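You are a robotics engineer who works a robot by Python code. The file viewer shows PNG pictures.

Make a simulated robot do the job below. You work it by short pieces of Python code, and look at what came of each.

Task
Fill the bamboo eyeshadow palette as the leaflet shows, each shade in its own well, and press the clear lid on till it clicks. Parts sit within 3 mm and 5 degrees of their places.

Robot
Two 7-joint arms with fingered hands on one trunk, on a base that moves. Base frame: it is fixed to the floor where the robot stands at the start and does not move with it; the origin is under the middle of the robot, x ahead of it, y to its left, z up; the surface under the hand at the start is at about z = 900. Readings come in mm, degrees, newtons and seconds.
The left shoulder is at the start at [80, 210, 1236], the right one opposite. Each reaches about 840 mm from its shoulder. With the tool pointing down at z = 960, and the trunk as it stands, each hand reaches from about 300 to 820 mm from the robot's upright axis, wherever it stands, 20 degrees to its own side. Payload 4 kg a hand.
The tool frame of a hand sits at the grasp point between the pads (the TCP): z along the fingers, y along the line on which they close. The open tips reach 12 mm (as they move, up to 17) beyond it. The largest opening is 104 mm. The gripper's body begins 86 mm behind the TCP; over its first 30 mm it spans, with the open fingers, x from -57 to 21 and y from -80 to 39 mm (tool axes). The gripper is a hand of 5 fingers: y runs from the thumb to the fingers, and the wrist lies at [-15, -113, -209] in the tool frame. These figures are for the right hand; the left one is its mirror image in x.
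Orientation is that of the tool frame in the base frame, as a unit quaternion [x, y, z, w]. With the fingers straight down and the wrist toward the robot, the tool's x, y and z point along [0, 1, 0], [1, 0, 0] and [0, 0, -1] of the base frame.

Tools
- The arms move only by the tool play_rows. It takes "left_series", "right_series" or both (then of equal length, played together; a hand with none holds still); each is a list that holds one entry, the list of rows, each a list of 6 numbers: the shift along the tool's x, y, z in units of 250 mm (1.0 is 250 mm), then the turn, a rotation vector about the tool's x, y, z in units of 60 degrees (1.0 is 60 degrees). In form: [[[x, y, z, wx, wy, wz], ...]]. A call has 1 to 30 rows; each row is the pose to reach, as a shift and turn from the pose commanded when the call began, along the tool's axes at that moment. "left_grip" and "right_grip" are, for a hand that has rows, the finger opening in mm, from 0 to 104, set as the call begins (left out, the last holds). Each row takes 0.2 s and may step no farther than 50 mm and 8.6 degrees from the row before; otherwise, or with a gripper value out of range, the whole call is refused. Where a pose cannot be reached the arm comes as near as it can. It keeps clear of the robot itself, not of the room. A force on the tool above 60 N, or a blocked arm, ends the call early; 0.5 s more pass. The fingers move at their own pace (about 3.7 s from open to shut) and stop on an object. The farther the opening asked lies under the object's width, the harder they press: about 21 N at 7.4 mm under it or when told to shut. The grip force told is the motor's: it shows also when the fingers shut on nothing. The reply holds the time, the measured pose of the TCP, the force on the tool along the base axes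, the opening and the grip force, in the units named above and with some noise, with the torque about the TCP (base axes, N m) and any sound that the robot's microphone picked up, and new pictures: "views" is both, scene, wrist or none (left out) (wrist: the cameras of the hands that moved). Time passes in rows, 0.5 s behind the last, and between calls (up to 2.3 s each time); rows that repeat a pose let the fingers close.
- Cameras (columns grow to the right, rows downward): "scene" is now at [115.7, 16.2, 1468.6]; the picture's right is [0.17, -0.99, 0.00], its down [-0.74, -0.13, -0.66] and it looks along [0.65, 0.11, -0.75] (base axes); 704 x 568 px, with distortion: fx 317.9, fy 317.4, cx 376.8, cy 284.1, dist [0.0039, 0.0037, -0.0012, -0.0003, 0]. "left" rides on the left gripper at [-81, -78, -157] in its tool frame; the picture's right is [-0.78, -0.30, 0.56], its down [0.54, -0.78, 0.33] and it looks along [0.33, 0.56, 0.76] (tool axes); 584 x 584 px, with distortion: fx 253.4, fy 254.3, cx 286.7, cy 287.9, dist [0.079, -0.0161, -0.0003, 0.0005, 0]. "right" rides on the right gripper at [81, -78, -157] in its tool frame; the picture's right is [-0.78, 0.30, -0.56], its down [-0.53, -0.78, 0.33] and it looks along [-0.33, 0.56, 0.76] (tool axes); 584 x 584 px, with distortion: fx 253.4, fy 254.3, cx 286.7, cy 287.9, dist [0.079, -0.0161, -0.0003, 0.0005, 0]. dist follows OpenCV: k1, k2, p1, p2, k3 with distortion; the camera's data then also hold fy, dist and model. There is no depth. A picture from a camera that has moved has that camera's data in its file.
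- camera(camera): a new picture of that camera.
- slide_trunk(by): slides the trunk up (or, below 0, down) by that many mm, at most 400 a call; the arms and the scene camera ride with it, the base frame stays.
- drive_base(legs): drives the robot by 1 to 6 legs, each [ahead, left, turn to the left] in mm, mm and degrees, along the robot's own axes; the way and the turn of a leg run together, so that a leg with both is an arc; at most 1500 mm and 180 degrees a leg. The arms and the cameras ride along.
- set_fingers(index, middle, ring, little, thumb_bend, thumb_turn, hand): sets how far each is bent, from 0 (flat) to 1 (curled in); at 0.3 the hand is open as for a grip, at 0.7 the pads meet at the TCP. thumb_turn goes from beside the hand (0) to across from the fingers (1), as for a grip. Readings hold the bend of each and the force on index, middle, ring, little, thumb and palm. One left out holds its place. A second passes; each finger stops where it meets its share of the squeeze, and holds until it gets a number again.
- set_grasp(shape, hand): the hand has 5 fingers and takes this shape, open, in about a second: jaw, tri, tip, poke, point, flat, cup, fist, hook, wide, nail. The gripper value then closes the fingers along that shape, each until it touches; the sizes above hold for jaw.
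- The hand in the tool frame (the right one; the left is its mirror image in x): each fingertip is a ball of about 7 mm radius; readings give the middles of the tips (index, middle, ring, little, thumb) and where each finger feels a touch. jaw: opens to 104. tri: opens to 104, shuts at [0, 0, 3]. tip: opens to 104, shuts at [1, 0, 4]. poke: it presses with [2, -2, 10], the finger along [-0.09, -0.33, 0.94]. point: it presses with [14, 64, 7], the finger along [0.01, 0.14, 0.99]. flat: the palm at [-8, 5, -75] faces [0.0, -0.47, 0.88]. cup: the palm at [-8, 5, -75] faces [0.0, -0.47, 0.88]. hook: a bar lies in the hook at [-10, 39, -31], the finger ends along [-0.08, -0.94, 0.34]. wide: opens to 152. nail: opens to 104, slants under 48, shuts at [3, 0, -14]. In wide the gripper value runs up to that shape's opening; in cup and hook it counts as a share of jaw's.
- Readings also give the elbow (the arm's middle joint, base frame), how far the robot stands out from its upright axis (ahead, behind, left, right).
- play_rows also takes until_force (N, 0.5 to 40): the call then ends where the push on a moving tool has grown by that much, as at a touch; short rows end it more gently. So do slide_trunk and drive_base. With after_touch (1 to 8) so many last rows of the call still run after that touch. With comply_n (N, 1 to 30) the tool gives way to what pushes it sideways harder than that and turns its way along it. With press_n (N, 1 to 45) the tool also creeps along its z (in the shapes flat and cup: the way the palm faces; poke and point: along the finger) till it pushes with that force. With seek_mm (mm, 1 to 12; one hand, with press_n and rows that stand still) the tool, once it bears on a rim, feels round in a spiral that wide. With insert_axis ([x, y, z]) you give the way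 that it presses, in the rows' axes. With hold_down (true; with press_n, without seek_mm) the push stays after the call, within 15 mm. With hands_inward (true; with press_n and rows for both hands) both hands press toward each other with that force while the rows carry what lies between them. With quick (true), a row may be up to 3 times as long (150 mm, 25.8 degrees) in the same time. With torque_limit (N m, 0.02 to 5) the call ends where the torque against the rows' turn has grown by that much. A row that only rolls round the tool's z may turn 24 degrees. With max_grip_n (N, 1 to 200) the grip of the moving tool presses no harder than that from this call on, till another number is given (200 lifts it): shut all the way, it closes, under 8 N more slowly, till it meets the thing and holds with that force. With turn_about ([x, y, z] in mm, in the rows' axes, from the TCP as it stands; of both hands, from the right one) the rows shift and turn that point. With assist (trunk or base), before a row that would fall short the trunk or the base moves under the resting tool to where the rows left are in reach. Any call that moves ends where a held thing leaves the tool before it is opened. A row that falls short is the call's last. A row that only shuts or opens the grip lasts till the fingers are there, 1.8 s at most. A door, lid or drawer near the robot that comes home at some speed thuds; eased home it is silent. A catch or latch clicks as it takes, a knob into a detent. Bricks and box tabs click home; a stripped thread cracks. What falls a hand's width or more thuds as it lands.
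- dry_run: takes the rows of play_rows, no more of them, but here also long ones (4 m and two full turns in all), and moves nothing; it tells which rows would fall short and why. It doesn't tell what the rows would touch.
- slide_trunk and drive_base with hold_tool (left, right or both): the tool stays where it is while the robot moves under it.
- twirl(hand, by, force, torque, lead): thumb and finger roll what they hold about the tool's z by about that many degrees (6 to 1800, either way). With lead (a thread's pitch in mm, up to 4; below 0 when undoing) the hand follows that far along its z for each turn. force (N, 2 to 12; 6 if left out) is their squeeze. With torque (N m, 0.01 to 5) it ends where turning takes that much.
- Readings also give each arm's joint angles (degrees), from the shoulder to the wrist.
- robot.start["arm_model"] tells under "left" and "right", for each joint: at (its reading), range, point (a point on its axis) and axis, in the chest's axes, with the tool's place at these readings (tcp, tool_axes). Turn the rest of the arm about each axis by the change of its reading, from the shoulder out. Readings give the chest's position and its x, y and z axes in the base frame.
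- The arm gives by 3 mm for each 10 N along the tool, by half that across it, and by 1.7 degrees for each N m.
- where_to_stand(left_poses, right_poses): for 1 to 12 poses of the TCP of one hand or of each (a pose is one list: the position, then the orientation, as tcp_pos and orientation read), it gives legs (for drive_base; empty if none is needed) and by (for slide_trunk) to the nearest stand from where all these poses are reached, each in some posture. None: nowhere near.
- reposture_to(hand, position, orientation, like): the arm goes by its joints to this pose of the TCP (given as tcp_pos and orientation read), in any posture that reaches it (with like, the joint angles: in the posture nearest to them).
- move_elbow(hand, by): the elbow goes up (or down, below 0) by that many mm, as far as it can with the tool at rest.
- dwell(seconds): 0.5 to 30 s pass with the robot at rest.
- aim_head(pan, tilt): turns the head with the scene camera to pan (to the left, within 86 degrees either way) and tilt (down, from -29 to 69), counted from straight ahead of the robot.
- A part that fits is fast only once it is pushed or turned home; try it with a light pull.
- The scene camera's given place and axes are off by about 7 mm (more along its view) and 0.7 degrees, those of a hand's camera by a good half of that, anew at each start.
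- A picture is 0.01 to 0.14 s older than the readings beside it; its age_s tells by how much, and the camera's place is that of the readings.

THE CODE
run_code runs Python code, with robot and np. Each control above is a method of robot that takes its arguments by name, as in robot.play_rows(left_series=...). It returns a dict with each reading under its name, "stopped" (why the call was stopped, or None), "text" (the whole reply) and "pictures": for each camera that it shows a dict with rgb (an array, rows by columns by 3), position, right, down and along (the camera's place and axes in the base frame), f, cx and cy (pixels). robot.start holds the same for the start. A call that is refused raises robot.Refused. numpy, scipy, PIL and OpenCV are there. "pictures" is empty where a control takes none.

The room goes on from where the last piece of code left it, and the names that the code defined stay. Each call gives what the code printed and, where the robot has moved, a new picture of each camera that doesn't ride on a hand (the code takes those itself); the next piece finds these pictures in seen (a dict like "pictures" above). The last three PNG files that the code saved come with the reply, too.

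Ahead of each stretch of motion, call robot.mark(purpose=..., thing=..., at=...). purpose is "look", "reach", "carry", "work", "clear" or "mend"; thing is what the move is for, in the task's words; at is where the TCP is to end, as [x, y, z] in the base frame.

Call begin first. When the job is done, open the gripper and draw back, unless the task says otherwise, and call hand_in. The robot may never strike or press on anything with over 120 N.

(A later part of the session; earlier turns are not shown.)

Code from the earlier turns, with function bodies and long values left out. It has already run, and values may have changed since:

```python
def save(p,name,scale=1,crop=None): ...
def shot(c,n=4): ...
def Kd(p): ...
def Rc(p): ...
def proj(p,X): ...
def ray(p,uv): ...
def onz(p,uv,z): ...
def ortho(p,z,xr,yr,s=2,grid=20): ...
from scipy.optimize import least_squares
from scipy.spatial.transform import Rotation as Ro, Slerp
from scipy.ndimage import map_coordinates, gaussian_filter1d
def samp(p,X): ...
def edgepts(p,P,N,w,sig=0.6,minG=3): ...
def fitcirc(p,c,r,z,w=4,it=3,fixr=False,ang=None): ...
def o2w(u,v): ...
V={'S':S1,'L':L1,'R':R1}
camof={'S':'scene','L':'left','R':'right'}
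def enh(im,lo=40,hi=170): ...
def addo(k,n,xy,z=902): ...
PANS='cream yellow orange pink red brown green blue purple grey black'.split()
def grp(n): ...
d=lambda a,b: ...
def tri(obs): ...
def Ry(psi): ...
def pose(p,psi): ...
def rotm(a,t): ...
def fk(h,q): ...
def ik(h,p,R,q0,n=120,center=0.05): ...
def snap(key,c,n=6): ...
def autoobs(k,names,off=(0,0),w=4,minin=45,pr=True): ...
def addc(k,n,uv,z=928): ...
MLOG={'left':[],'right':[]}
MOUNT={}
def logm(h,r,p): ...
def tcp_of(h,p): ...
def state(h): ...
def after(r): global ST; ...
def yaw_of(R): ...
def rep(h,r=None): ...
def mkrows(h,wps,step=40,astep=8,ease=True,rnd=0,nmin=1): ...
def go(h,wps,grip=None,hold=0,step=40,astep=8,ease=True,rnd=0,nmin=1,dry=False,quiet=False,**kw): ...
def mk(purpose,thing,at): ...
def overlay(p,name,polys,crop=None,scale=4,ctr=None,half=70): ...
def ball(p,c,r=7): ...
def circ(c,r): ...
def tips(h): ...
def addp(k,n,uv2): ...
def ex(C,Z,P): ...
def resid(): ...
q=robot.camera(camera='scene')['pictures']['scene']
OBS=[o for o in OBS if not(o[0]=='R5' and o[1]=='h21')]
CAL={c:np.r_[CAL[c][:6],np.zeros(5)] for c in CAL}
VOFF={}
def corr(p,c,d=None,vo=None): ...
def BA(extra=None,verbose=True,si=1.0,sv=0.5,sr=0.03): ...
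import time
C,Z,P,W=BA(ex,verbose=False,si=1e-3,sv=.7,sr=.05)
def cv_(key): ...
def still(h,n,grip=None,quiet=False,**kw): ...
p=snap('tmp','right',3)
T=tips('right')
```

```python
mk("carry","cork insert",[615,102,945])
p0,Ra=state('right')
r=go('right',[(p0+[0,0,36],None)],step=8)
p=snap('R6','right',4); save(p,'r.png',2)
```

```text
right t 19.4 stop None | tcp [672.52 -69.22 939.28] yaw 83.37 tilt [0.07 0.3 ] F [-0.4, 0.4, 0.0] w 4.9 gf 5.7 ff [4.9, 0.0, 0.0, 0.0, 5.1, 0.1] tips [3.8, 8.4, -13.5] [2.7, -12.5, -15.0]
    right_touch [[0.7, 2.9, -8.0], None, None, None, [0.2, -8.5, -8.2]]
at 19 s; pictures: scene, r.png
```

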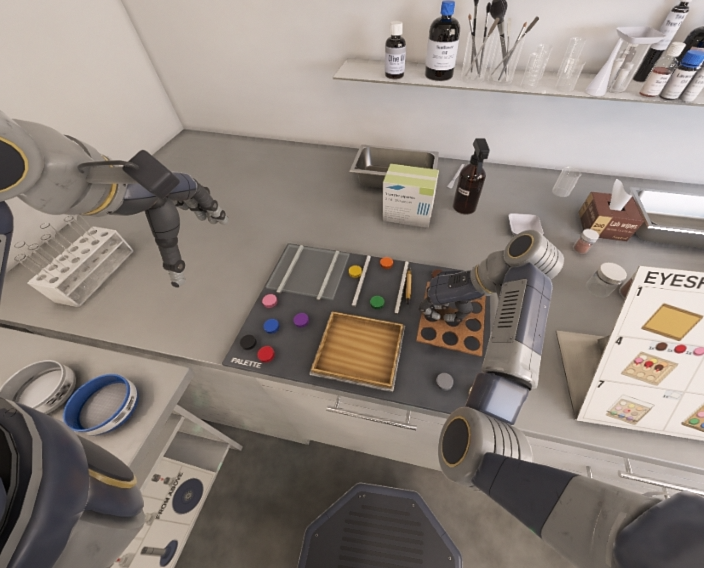

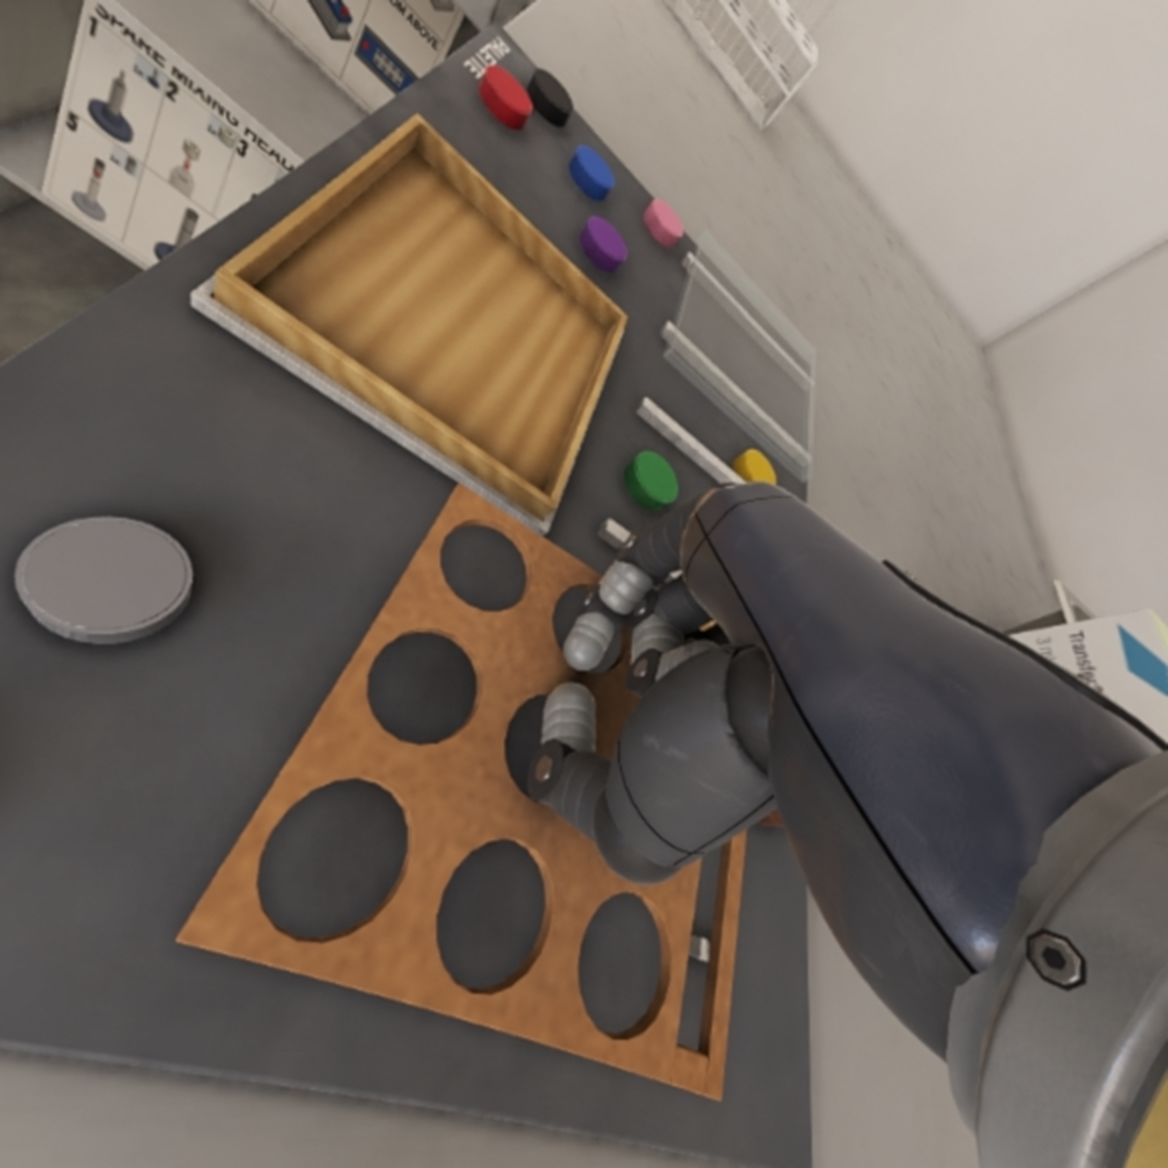

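```python
def findedges(p,X,Tn,w,sig=0.8,minG=3,ch=None):
    uv=proj(p,X); t2=proj(p,X+0.3*Tn)-uv; t2/=np.linalg.norm(t2,axis=1)[:,None]; n=np.c_[-t2[:,1],t2[:,0]]
    t=np.arange(-w-2,w+2.01,0.1); U=uv[:,None,:]+n[:,None,:]*t[None,:,None]; im=p['rgb'].astype(float)
    if ch is not None: im=(im@np.array(ch,float))[...,None]
    c=np.stack([map_coordinates(im[...,k],[U[...,1],U[...,0]],order=1,mode='nearest') for k in range(im.shape[2])],2)
    g=np.linalg.norm(gaussian_filter1d(c,sig/0.1,axis=1,order=1),axis=2)[:,20:-20]*10; t=t[20:-20]
    i=g.argmax(1); ok=(i>1)&(i<len(t)-2)&(g.max(1)>minG)&(uv.min(1)>w+2)&(uv[:,0]<im.shape[1]-w-3)&(uv[:,1]<im.shape[0]-w-3)&((X-p['position'])@p['along']>0.5*np.linalg.norm(X-p['position'],axis=1))
    return uv+n*t[i][:,None],n,ok
def efit(views,model,x0,ws=(4,2.5,1.5),prior=None,pr=True,**kw):
    x=np.array(x0,float); x00=x.copy()
    for w in ws:
        D=[]
        for p in views:
            X,Tn,Nn,use=model(x); vis=np.einsum('ij,ij->i',p['position']-X,Nn)
            sel=(use==0)|(use*vis>0); E,n,ok=findedges(p,X,Tn,w,**kw); D.append((p,sel&ok,E,n))
        def f(x):
            X=model(x)[0]; r=np.concatenate([np.einsum('ij,ij->i',proj(p,X[m])-E[m],n[m])/0.3 for p,m,E,n in D if m.any()])
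            r=np.sign(r)*np.sqrt(np.log1p(r*r))
            return r if prior is None else np.r_[r,(x-x00)/np.array(prior)]
        s=least_squares(f,x); x=s.x
    if pr: print('fit',x,'sd',np.sqrt(np.diag(np.linalg.pinv(s.jac.T@s.jac))),'n',len(s.fun),'inl',int((abs(s.fun)<1.1).sum()))
    return x
def seg(a,b,n,use,ds=2.5,trim=2):
    a=np.array(a,float); b=np.array(b,float); L=np.linalg.norm(b-a); t=(b-a)/L; k=40
    X=a+np.outer(np.linspace(trim,L-trim,k),t); return X,np.tile(t,(k,1)),np.tile(np.array(n,float),(k,1)),np.full(k,use)
def rect(x0,x1,y0,y1,z,sgn,use):
    return [seg([x1,y0,z],[x1,y1,z],[sgn,0,0],use),seg([x0,y0,z],[x0,y1,z],[-sgn,0,0],use),seg([x0,y1,z],[x1,y1,z],[0,sgn,0],use),seg([x0,y0,z],[x1,y0,z],[0,-sgn,0],use)]
def ring(c,r,sgn,use,k=36):
    a=np.linspace(0,2*np.pi,k,endpoint=False); N=np.c_[np.cos(a),np.sin(a),0*a]
    return np.array(c)+r*N,np.c_[-np.sin(a),np.cos(a),0*a],sgn*N,np.full(k,use)
def Rp(x): return Ro.from_rotvec(np.radians([x[4],x[5],0])).as_matrix()@Ro.from_euler('z',x[3],degrees=True).as_matrix()
def place(parts,x):
    X,T,N,U=[np.concatenate(a) for a in zip(*parts)]; R=Rp(x); return X@R.T+x[:3],T@R.T,N@R.T,U
# insert frame: origin centre well (top), slot toward -y when yaw=0.  x=[x,y,z,yaw,rx,ry,pitch,r,halfw,yl,yr]
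def m_ins(x): return place([ring([i*x[6],j*x[6],0],x[7],-1,-1) for i in(-1,0,1) for j in(-1,0,1)]+rect(-x[8],x[8],-x[10],x[9],0,1,-1),x)
xi=efit([cv_(k) for k in('R','R2','R4','R5','L')],m_ins,np.r_[P['h11'],83.3,0,0,44,16.5,65,65,85],prior=[5,5,.2,5,.02,.02,1,1,3,3,3])
# tray: x=[x,y,z,yaw,rx,ry,hx,hy,wall]
def m_tray(x): return place(rect(-x[6],x[6],-x[7],x[7],0,1,-1)+rect(-x[6]+x[8],x[6]-x[8],-x[7]+x[8],x[7]-x[8],0,-1,-1),x)
tc=np.mean([P[n] for n in('tFL','tFR','tNL','tNR')],0)
xt=efit([cv_(k) for k in('R','R2','R4','R5','L','L2','S4')],m_tray,np.r_[tc,-4.3,0,0,70.5,80,4],ws=(2,1.5,1.2),prior=[5,5,3,5,.02,.02,3,3,2])
print(P['h11'],tc)
def rectpoly(x,hx,hy,dz=0): return np.array([[hx,hy,dz],[hx,-hy,dz],[-hx,-hy,dz],[-hx,hy,dz]])@Rp(x).T+x[:3]
overlay(cv_('R5'),'a.png',[rectpoly(xt,xt[6],xt[7]),rectpoly(xt,xt[6]-xt[8],xt[7]-xt[8]),rectpoly(xt,xt[6]-xt[8],xt[7]-xt[8],-12)],crop=(85,5,345,255),scale=5);
```

```text
fit [669.24 -91.74 915.34  83.55   0.02  -0.    43.94  16.29  65.5   64.96  85.5 ] sd [0.03 0.02 0.05 0.01 0.02 0.02 0.02 0.02 0.02 3.   0.07] n 1160 inl 1136
fit [592.76  94.09 926.71  -4.3    0.02  -0.01  70.66  80.57   4.82] sd [0.03 0.03 0.04 0.02 0.02 0.02 0.03 0.04 0.05] n 936 inl 810
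[669.3  -91.82 915.07] [593.11  93.91 926.26]
at 19 s; pictures: a.png
```

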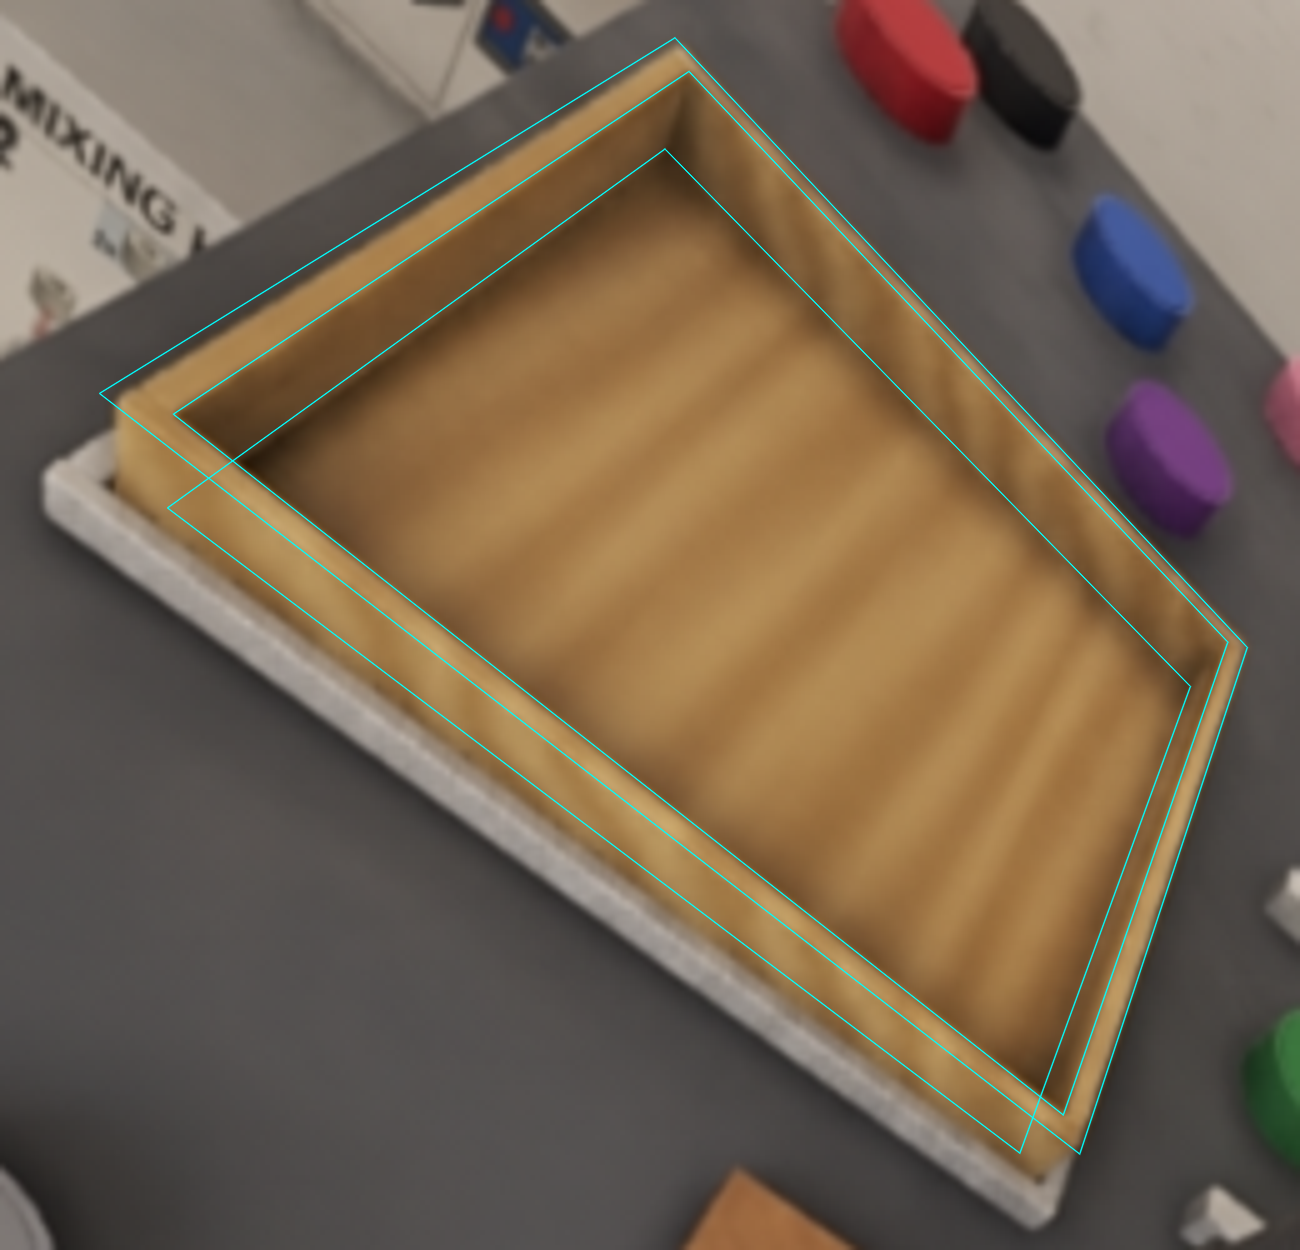

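```python
def lin(p):
    q=dict(p); q['rgb']=255*(p['rgb']/255.)**2.2; return q
xi2=efit([lin(cv_(k)) for k in('R','R2','R4','R5','L')],m_ins,xi,prior=[5,5,.2,5,.02,.02,1,1,3,3,3],minG=2)
xt=efit([lin(cv_(k)) for k in('R','R2','R4','R5','L','L2','S4')],m_tray,xt,ws=(2,1.5,1.2),prior=[5,5,3,5,.02,.02,3,3,2],minG=2)
snap('S6','scene')
x0=xi2.copy(); x0[:3]+=[-1,0,34]; x0[9]=x0[8]
xh=efit([lin(cv_('R6'))],m_ins,x0,ws=(7,4,2,1.5),prior=[9,9,9,9,9,9,.01,.2,.01,.01,.01])
def inspolys(x): return [np.array([[x[8],x[9],0],[x[8],-x[10],0],[-x[8],-x[10],0],[-x[8],x[9],0]])@Rp(x).T+x[:3]]+[circ([i*x[6],j*x[6],0],x[7])@Rp(x).T+x[:3] for i in(-1,0,1) for j in(-1,0,1)]
overlay(cv_('R6'),'a.png',inspolys(xh),crop=(70,220,400,570),scale=3);
def tcp_for(h,xo,pos,yaw):
    p0,Ra=state(h); D=Ro.from_euler('z',yaw,degrees=True).as_matrix()@Rp(xo).T
    return np.array(pos)+D@(p0-xo[:3]),D@Ra
def trayp(u,v,z): return np.r_[(xt[:3]+Rp(xt)@np.array([u,v,0]))[:2],z]
tp,tR=tcp_for('right',xh,trayp(0,10,938),xt[3]); print(tp,yaw_of(tR),np.degrees(tR[:2,2]))
go('right',[(tp+[0,0,10],tR),(tp,tR)],dry=True)
```

```text
fit [669.28 -91.74 915.13  83.57   0.03  -0.    43.95  16.49  65.43  64.97  85.39] sd [0.03 0.01 0.05 0.01 0.02 0.02 0.02 0.02 0.02 3.   0.06] n 1154 inl 1140
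fit [592.68  94.04 926.74  -4.3    0.03  -0.01  70.33  80.28   4.41] sd [0.03 0.03 0.04 0.02 0.02 0.02 0.04 0.04 0.06] n 935 inl 852
fit [668.34 -92.66 948.58  84.04   2.24  -2.72  43.95  16.48  65.43  65.43  85.39] sd [0.05 0.02 0.06 0.02 0.08 0.07 0.01 0.04 0.01 0.01 0.01] n 198 inl 189
[616.59 100.96 927.6 ] -4.938217835400986 [-2.01  2.59]
every row is in reach
right fingertips at the last pose, as now bent (base frame): [[627.0, 103.0, 940.0], [617.0, 90.0, 986.0], [613.0, 73.0, 991.0], [612.0, 61.0, 997.0], [606.0, 104.0, 943.0]]
at 19 s; pictures: scene, a.png
```

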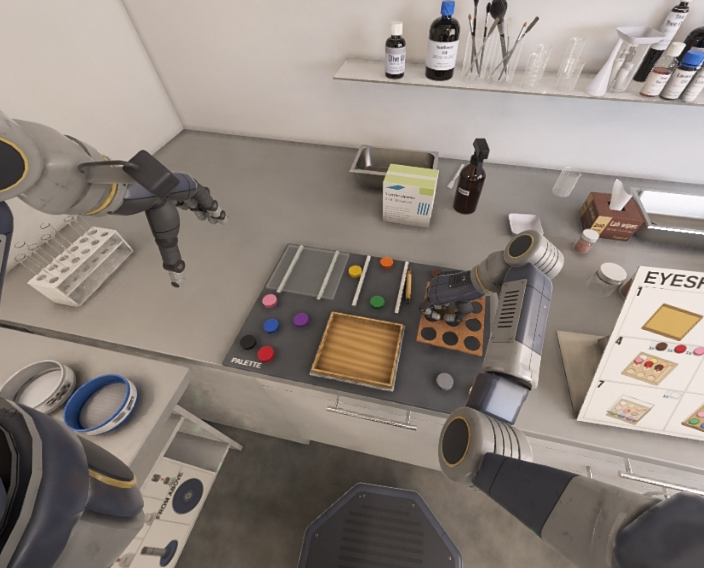

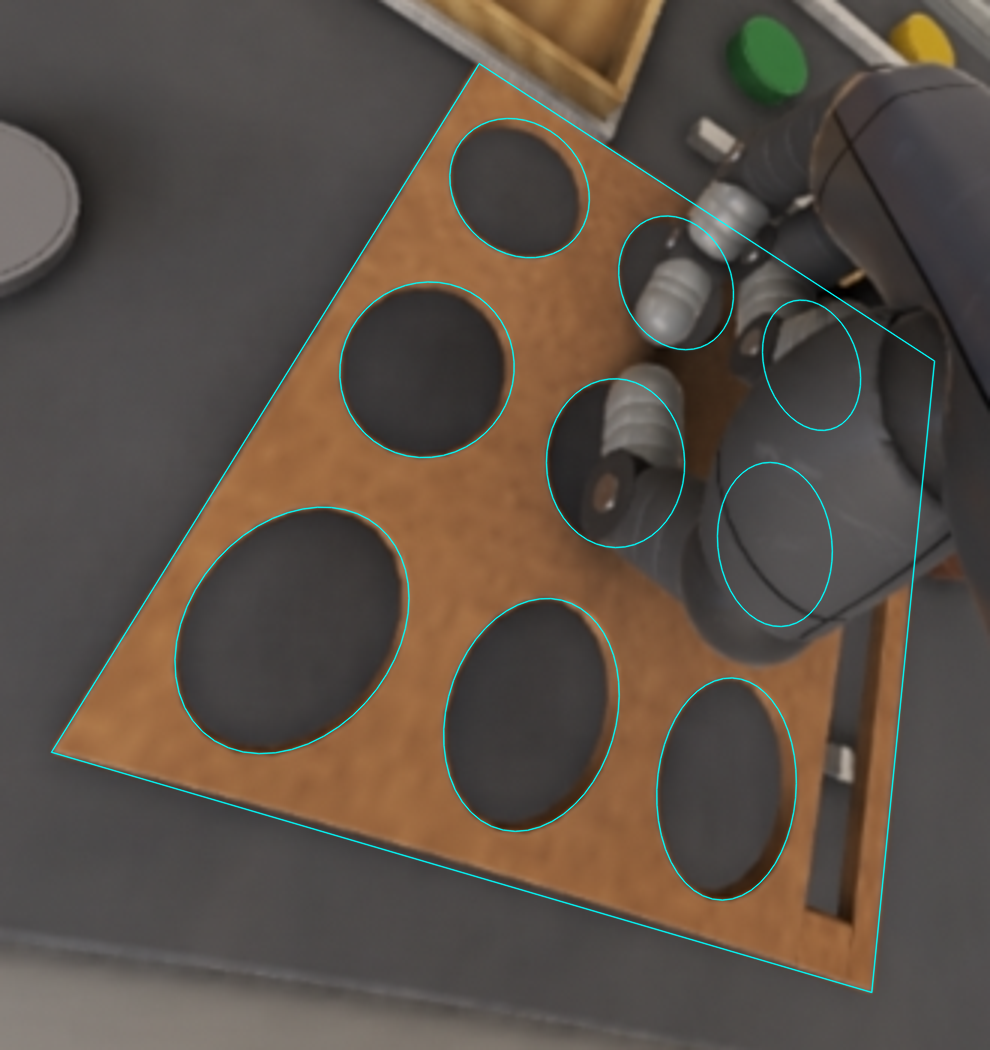

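```python
xI=xi2.copy(); xI[9]=xI[8]
efit([lin(cv_('R5'))],m_ins,xI,ws=(4,2,1.5),prior=[9,9,9,9,9,9,.01,.2,.01,.01,.01])
efit([lin(cv_('R5'))],m_ins,xI,ws=(4,2,1.5),prior=[9,9,9,9,9,9,.01,.2,1,1,1])
efit([lin(cv_('R6'))],m_ins,xh,ws=(4,2,1.5),prior=[9,9,9,9,9,9,.01,.2,1,1,1])
x1=xh.copy(); x1[4:6]=[2,0]
efit([lin(cv_('R6'))],m_ins,x1,ws=(5,3,2,1.5),prior=[9,9,9,9,9,9,.01,.2,.01,.01,.01])
xh2=efit([lin(cv_('R6')),lin(cv_('S6'))],m_ins,x1,ws=(4,2,1.5),prior=[9,9,9,9,9,9,.01,.2,.01,.01,.01])
overlay(cv_('S6'),'a.png',inspolys(xh),ctr=xh[:3],half=55,scale=9);
overlay(cv_('R6'),'b.png',inspolys(xh2),crop=(70,220,400,570),scale=3);
```

```text
fit [669.31 -91.74 915.    83.56   0.01  -0.02  43.95  16.48  65.43  65.43  85.39] sd [0.05 0.02 0.06 0.02 0.07 0.07 0.01 0.04 0.01 0.01 0.01] n 199 inl 195
fit [669.32 -91.74 915.03  83.56   0.01  -0.07  43.95  16.5   65.44  65.43  85.24] sd [0.06 0.03 0.09 0.02 0.08 0.11 0.01 0.04 0.05 1.   0.19] n 199 inl 196
fit [668.36 -92.66 948.6   84.04   2.23  -2.76  43.95  16.51  65.44  65.43  85.26] sd [0.06 0.03 0.1  0.02 0.08 0.11 0.01 0.04 0.05 1.   0.18] n 198 inl 190
fit [668.35 -92.66 948.58  84.04   2.23  -2.7   43.95  16.49  65.43  65.43  85.39] sd [0.05 0.02 0.06 0.02 0.08 0.07 0.01 0.04 0.01 0.01 0.01] n 197 inl 188
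fit [668.37 -92.66 948.59  84.04   2.2   -2.67  43.95  16.51  65.43  65.43  85.39] sd [0.05 0.02 0.05 0.02 0.07 0.06 0.01 0.04 0.01 0.01 0.01] n 382 inl 352
at 19 s; pictures: a.png, b.png
```

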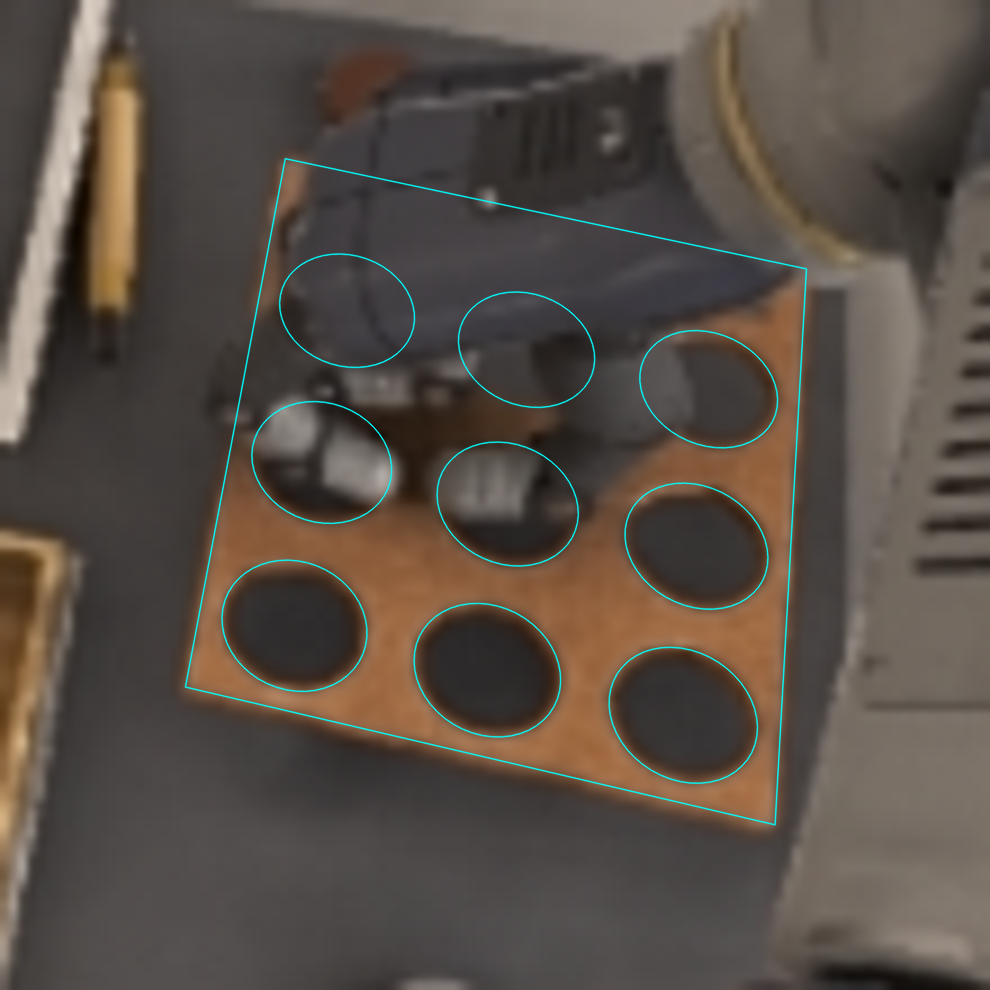

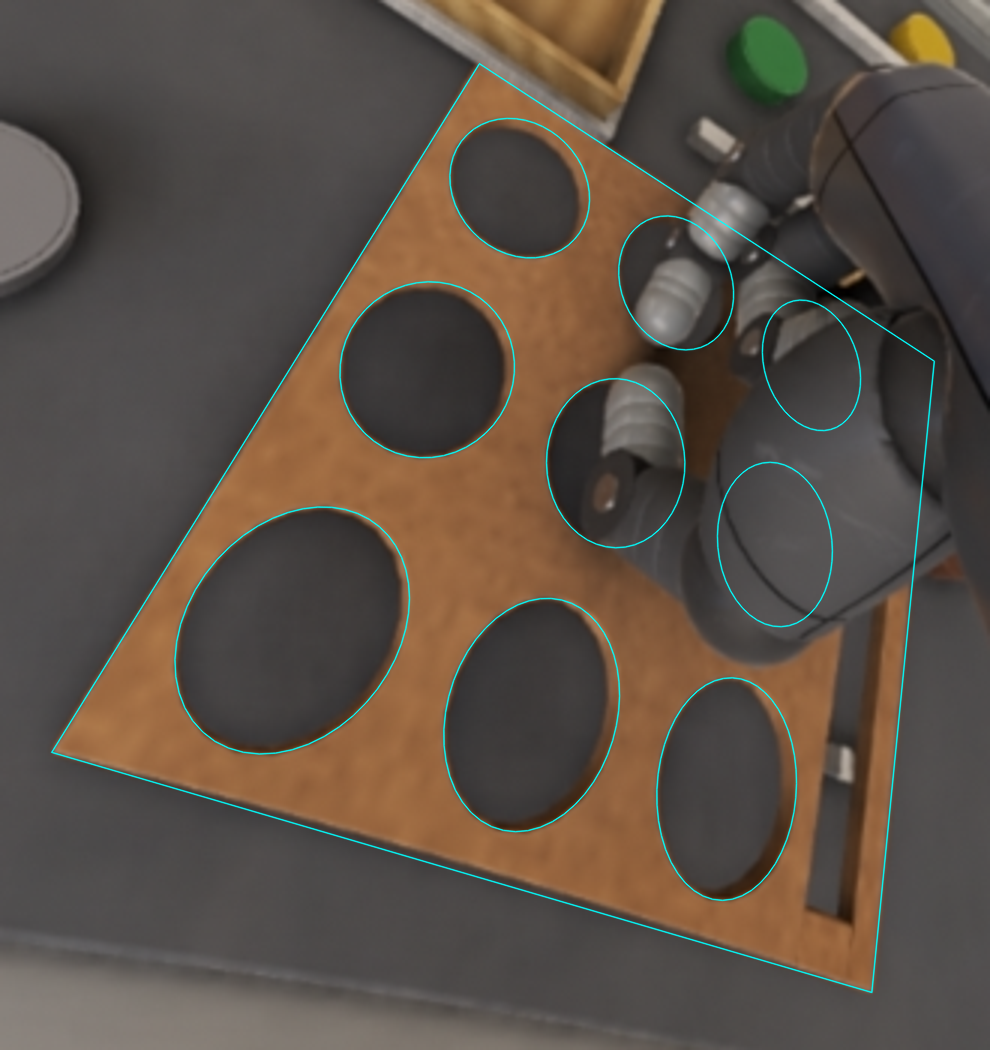

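```python
tp,tR=tcp_for('right',xh2,trayp(0,10,938),xt[3])
mk("carry","cork insert",tp-[0,0,20])
r=go('right',[(tp+[0,0,16],tR),(tp,tR)],step=25,astep=7,rnd=0.6)
def refit_view(k,pans=(),tray=True,pr=True):
    # correct the view's pose by still landmarks
    VOFF[k]=np.zeros(6); p=cv_(k); c=p['position']
    def model(x):
        parts=[ring(P[n],16,1,-1) for n in pans]+([m_tray(xt)] if tray else [])
        X,T,N,U=[np.concatenate(a) for a in zip(*parts)]; R=Ro.from_rotvec(np.radians(x[3:])).as_matrix()
        return (X-c-x[:3])@R+c,T@R,N@R,U
    VOFF[k]=efit([lin(p)],model,np.zeros(6),ws=(2.5,1.5,1.2),prior=[.25,.25,.25,.02,.02,.02],minG=2,pr=pr)
    return cv_(k)
snap('R7','right',4); snap('S7','scene',4); snap('L7','left',4)
save(V['R7'],'r.png',2)
```

```text
right t 22.8 stop None | tcp [618.72  99.91 927.3 ] yaw -5.29 tilt [-1.89  2.23] F [-0.8, 0.1, 0.4] w 4.6 gf 6.2 ff [5.0, 0.0, 0.1, 0.1, 5.1, 0.1] tips [3.8, 8.4, -13.5] [2.7, -12.5, -15.0]
    right_touch [[0.3, 3.1, -7.9], None, None, None, [0.1, -8.1, -8.1]]
at 23 s; pictures: scene, r.png
```

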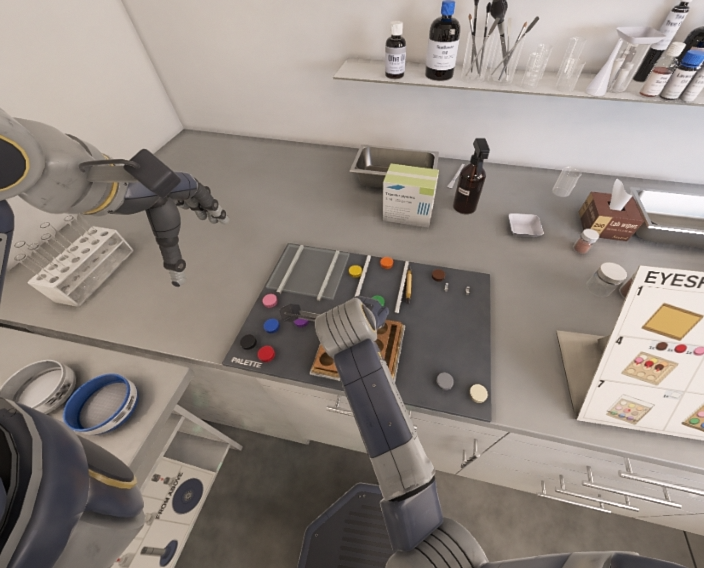

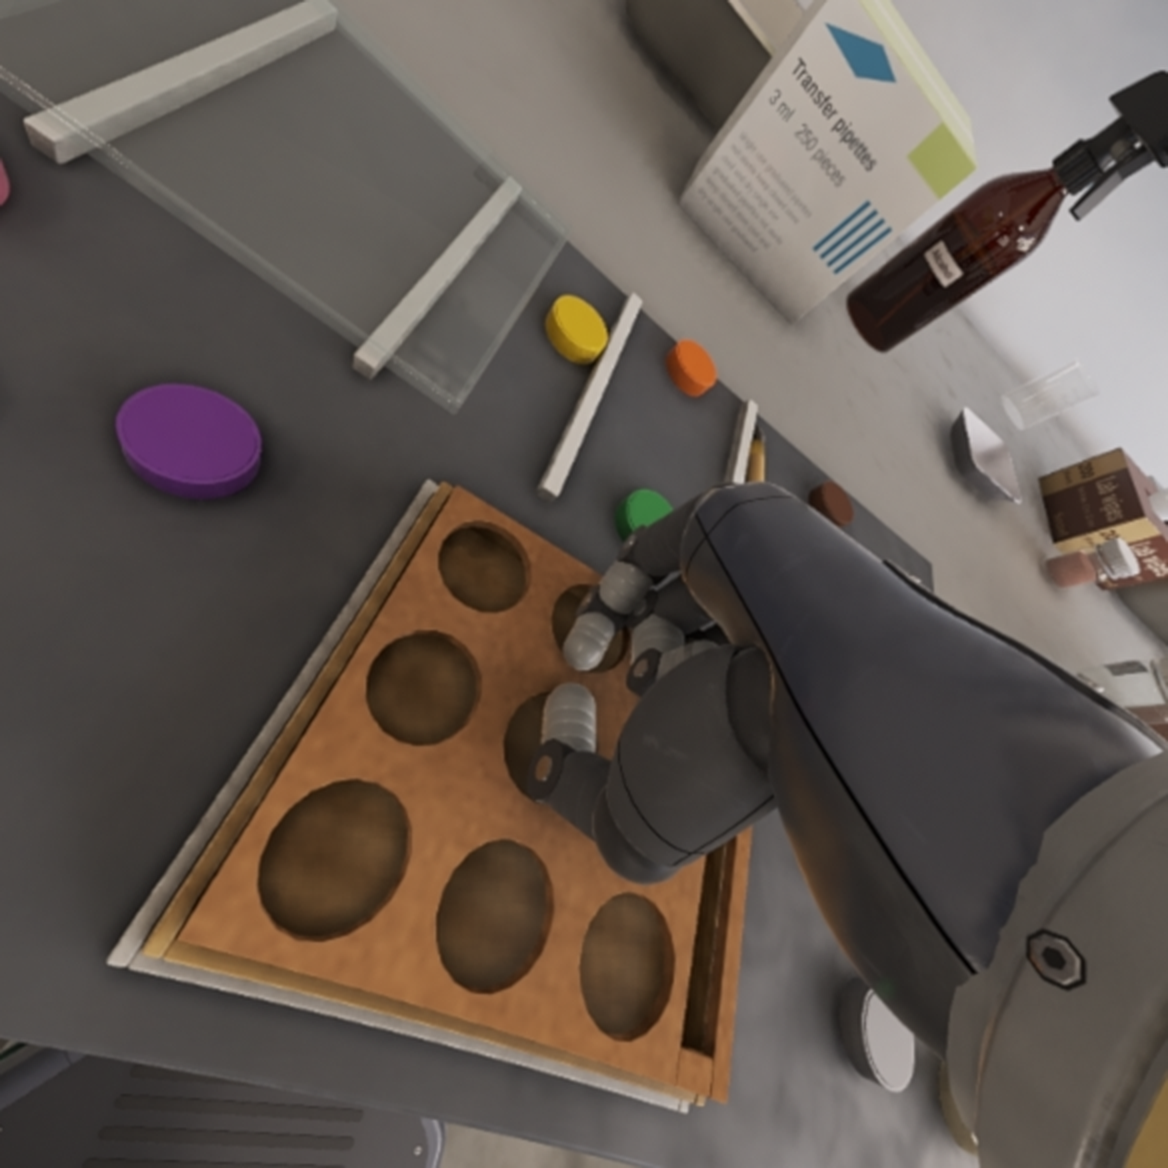

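```python
autoobs('R7','purple yellow orange'.split(),w=3)
autoobs('S7','pink blue red yellow orange brown grey cream'.split(),w=3)
VOFF['R7']=np.zeros(6)
p=cv_('R7')
x1=np.r_[trayp(0,10,938)+[2,-1,0],-4.6,0,0,xh2[6:]]
xh=efit([lin(p)],m_ins,x1,ws=(3,2,1.5),prior=[9,9,9,9,9,9,.01,.2,.01,.01,.01],minG=2)
tp_=[rectpoly(xt,xt[6],xt[7]),rectpoly(xt,xt[6]-4.2,xt[7]-4.2)]
overlay(p,'a.png',inspolys(xh)+tp_,crop=(40,380,240,540),scale=6);
overlay(p,'b.png',inspolys(xh)+tp_,crop=(160,220,320,350),scale=7);
overlay(p,'c.png',inspolys(xh)+tp_,crop=(240,430,400,570),scale=7);
```

```text
R7 purple [645.92 233.2 ] [ 2.23 -1.56] 16.11 0.05 72 True
R7 yellow [801.79 138.99] [ 1.6  -1.62] 16.37 0.17 65 True
R7 orange [839.82  64.66] [ 1.03 -1.6 ] 15.96 0.29 69 True
S7 pink [685.23 321.28] [ 0.43 -0.37] 16.2 0.28 71 True
S7 blue [620.02 295.18] [0.08 0.  ] 15.91 0.29 72 True
S7 red [554.33 283.27] [ 0.27 -0.32] 16.32 0.26 72 True
S7 yellow [800.53 140.68] [0.34 0.07] 16.33 0.25 70 True
S7 orange [839.33  66.17] [ 0.54 -0.09] 16.01 0.35 67 True
S7 brown [814.39 -65.25] [ 0.04 -0.26] 15.38 0.24 66 True
S7 grey [544.46 -82.59] [-0.18 -0.17] 16.32 0.18 70 True
S7 cream [ 529.33 -145.61] [0.16 0.02] 16.5 0.28 68 True
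fit [595.53 102.99 937.3   -4.52  -2.1   -0.19  43.95  16.5   65.43  65.43  85.39] sd [0.02 0.05 0.06 0.02 0.07 0.09 0.01 0.04 0.01 0.01 0.01] n 193 inl 185
at 23 s; pictures: a.png, b.png, c.png
```

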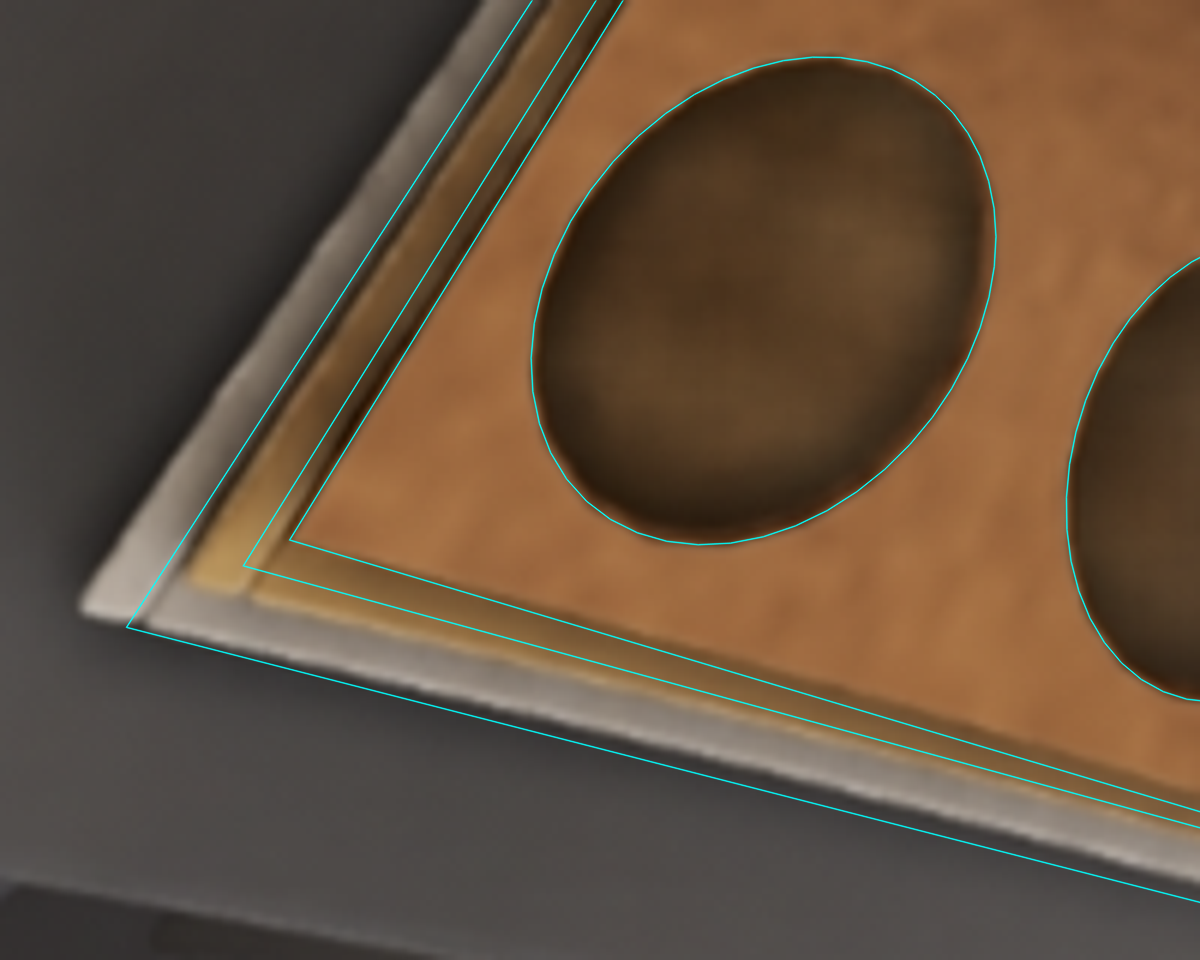

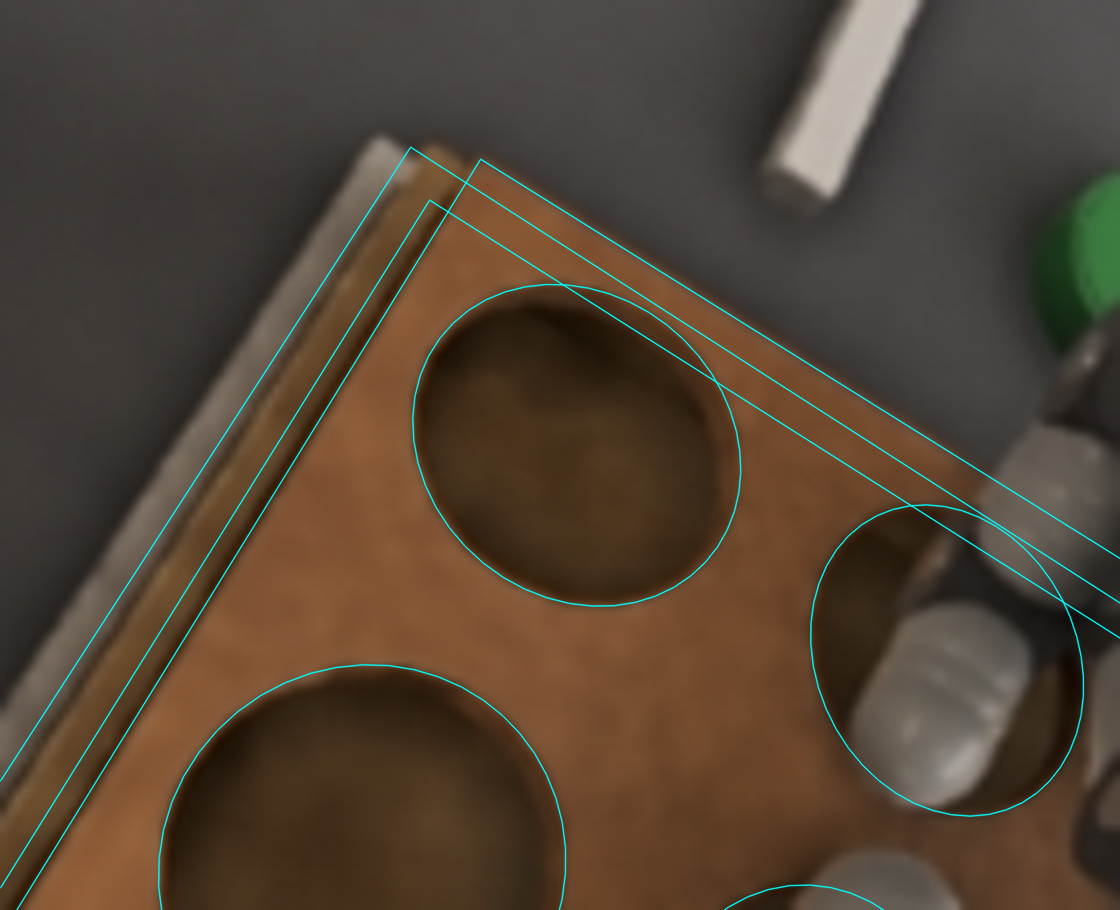

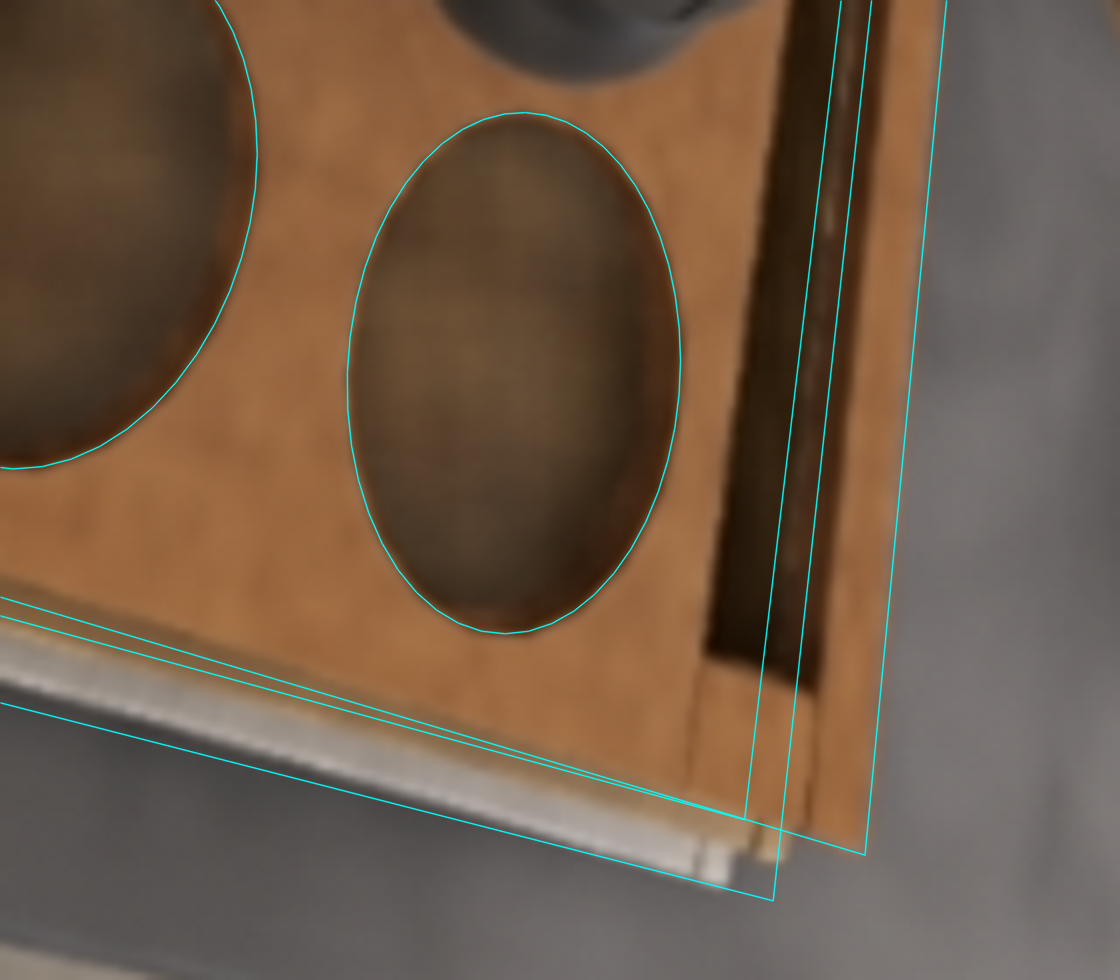

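```python
cs=dict(tNL=np.array([186,583])/6+[40,380]-.5,tFL=np.array([431,142])/7+[160,220]-.5,tNR=np.array([784,863])/7+[240,430]-.5)
for n,uv in cs.items(): print(n,onz(cv_('R7'),uv,926.5)[0]); OBS.append(('R7',n,uv))
print(rectpoly(xt,70.2,80.2))
for n,uv in dict(tNL=(680,45),tNR=(116,396),tFR=(1079,1146),tFL=(1245,645)).items(): OBS.append(('R5',n,np.array(uv)/5+[85,5]-.5))
C,Z,P,W=BA(ex,si=1e-3,sv=.7,sr=.05); CAL.update(C); VOFF.update(W); print(W['R7'],W['R5'])
xt=efit([lin(cv_(k)) for k in('R','R2','R4','R5','L','L2','S4')],m_tray,xt,ws=(2,1.5,1.2),prior=[5,5,3,5,.02,.02,3,3,2],minG=2)
p=cv_('R7')
for n,uv in cs.items(): print(n,onz(p,uv,xt[2])[0])
print(rectpoly(xt,70.2,80.2))
x1=xh.copy(); x1[:2]+=[-2,1.5]
xh=efit([lin(p)],m_ins,x1,ws=(3,2,1.5),prior=[9,9,9,9,9,9,.01,.2,.01,.01,.01],minG=2); print(trayp(0,10,938))
```

```text
tNL [531.12 177.52 926.5 ]
tFL [670.85 167.25 926.5 ]
tNR [518.8   18.11 926.5 ]
[[668.71 168.74 926.8 ]
 [656.67   8.79 926.7 ]
 [516.66  19.33 926.69]
 [528.7  179.28 926.79]]
scene [-1.86  2.44 12.72  0.25  0.05  0.34  0.   -0.   -0.   -0.    0.  ] 
    sd [1.35 1.02 1.42 0.08 0.11 0.1  0.   0.   0.   0.   0.  ]
left [-0.09  1.39  0.9   0.01  0.13  0.21  0.    0.   -0.   -0.    0.  ] 
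    sd [1.13 0.97 1.2  0.1  0.09 0.1  0.   0.   0.   0.   0.  ]
right [ 1.36 -2.59  8.36 -0.07  0.36  0.12  0.   -0.   -0.   -0.    0.  ] 
    sd [0.56 0.55 0.75 0.07 0.06 0.1  0.   0.   0.   0.   0.  ]
{'h': (915.1, 0.4), 'lNR': (920.5, 2.0), 'm': (908.1, 1.3), 'pan': (920.6, 0.4), 'r': (918.3, 0.9), 't': (926.6, 0.5)} cost 65.18320146694394
[-0.94  0.66  0.15 -0.02 -0.01  0.04] [ 0.22  0.62  0.03  0.01  0.   -0.03]
fit [592.93  93.3  926.68  -4.41   0.05  -0.01  70.31  80.22   4.39] sd [0.03 0.03 0.05 0.02 0.02 0.02 0.04 0.05 0.06] n 932 inl 839
tNL [529.58 178.34 926.68]
tFL [669.19 167.91 926.68]
tNR [517.02  18.87 926.68]
[[669.1  167.86 926.76]
 [656.75   7.94 926.62]
 [516.77  18.75 926.6 ]
 [529.11 178.67 926.73]]
fit [593.87 103.75 937.45  -4.58  -2.19  -0.22  43.96  16.49  65.43  65.43  85.39] sd [0.02 0.05 0.06 0.02 0.07 0.09 0.01 0.04 0.01 0.01 0.01] n 193 inl 185
[593.7  103.27 938.  ]
at 23 s; pictures: none, as the robot has not moved
```

```python
tp,tR=tcp_for('right',xh,trayp(0,10,932)+[.25,0,0],xt[3])
r=go('right',[(tp,tR)],step=2.5,ease=False)
print(tp)
def m_trayR(x):  # left and near outer top edges only
    return place([seg([-x[6],x[7],0],[x[6],x[7],0],[0,1,0],0),seg([-x[6],-x[7],0],[-x[6],x[7],0],[-1,0,0],0)],x)
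def ins_meas(k,zg):
    snap(k,'right',4); VOFF[k]=VOFF['R7'].copy(); p=cv_(k)
    x1=np.r_[trayp(0,10,zg),xt[3],0,0,xh[6:]]
    x=efit([lin(p)],m_ins,x1,ws=(5,3,2,1.5),prior=[9,9,9,9,9,9,.01,.2,.01,.01,.01],minG=2)
    t=efit([p],m_trayR,np.r_[xt[:6],70.1,80.1,4],ws=(4,2),prior=[3,3,.01,1,.01,.01,.01,.01,.01],ch=[1,0,-1.2],minG=1.5)
    tp_=[rectpoly(t,t[6],t[7]),rectpoly(t,t[6]-4,t[7]-4)]
    overlay(p,'a.png',inspolys(x)+tp_,crop=(40,220,400,570),scale=3)
    print('insert in tray frame',Rp(t).T@(x[:3]-t[:3]),x[3]-t[3])
    return x,t
print(efit([cv_('R7')],m_trayR,np.r_[xt[:6],70.1,80.1,4],ws=(4,2),prior=[3,3,.01,1,.01,.01,.01,.01,.01],ch=[1,0,-1.2],minG=1.5))
xh,tt=ins_meas('R8',932)
```

```text
right t 23.7 stop None | tcp [616.92  97.44 920.92] yaw -5.12 tilt [-2.4   4.29] F [-0.6, 0.0, -0.2] w 4.6 gf 6.0 ff [4.9, 0.0, 0.0, 0.0, 5.1, 0.0] tips [3.8, 8.4, -13.5] [2.7, -12.5, -15.0]
    right_touch [[0.2, 2.7, -7.8], None, None, None, [0.0, -7.4, -8.2]]
[618.76  99.9  921.61]
fit [593.18  94.08 926.68  -4.52   0.05  -0.01  70.1   80.1    4.  ] sd [0.02 0.03 0.01 0.02 0.01 0.01 0.01 0.01 0.01] n 89 inl 82
[593.18  94.08 926.68  -4.52   0.05  -0.01  70.1   80.1    4.  ]
fit [592.05 100.68 932.32  -4.47  -0.29  -0.7   43.95  16.56  65.43  65.43  85.38] sd [0.03 0.05 0.07 0.02 0.07 0.08 0.01 0.04 0.01 0.01 0.01] n 200 inl 156
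fit [592.19  91.83 926.68  -4.43   0.05  -0.01  70.1   80.1    4.  ] sd [0.02 0.03 0.01 0.02 0.01 0.01 0.01 0.01 0.01] n 89 inl 88
insert in tray frame [-0.82  8.81  5.64] -0.04138028487874745
at 24 s; pictures: scene, a.png
```

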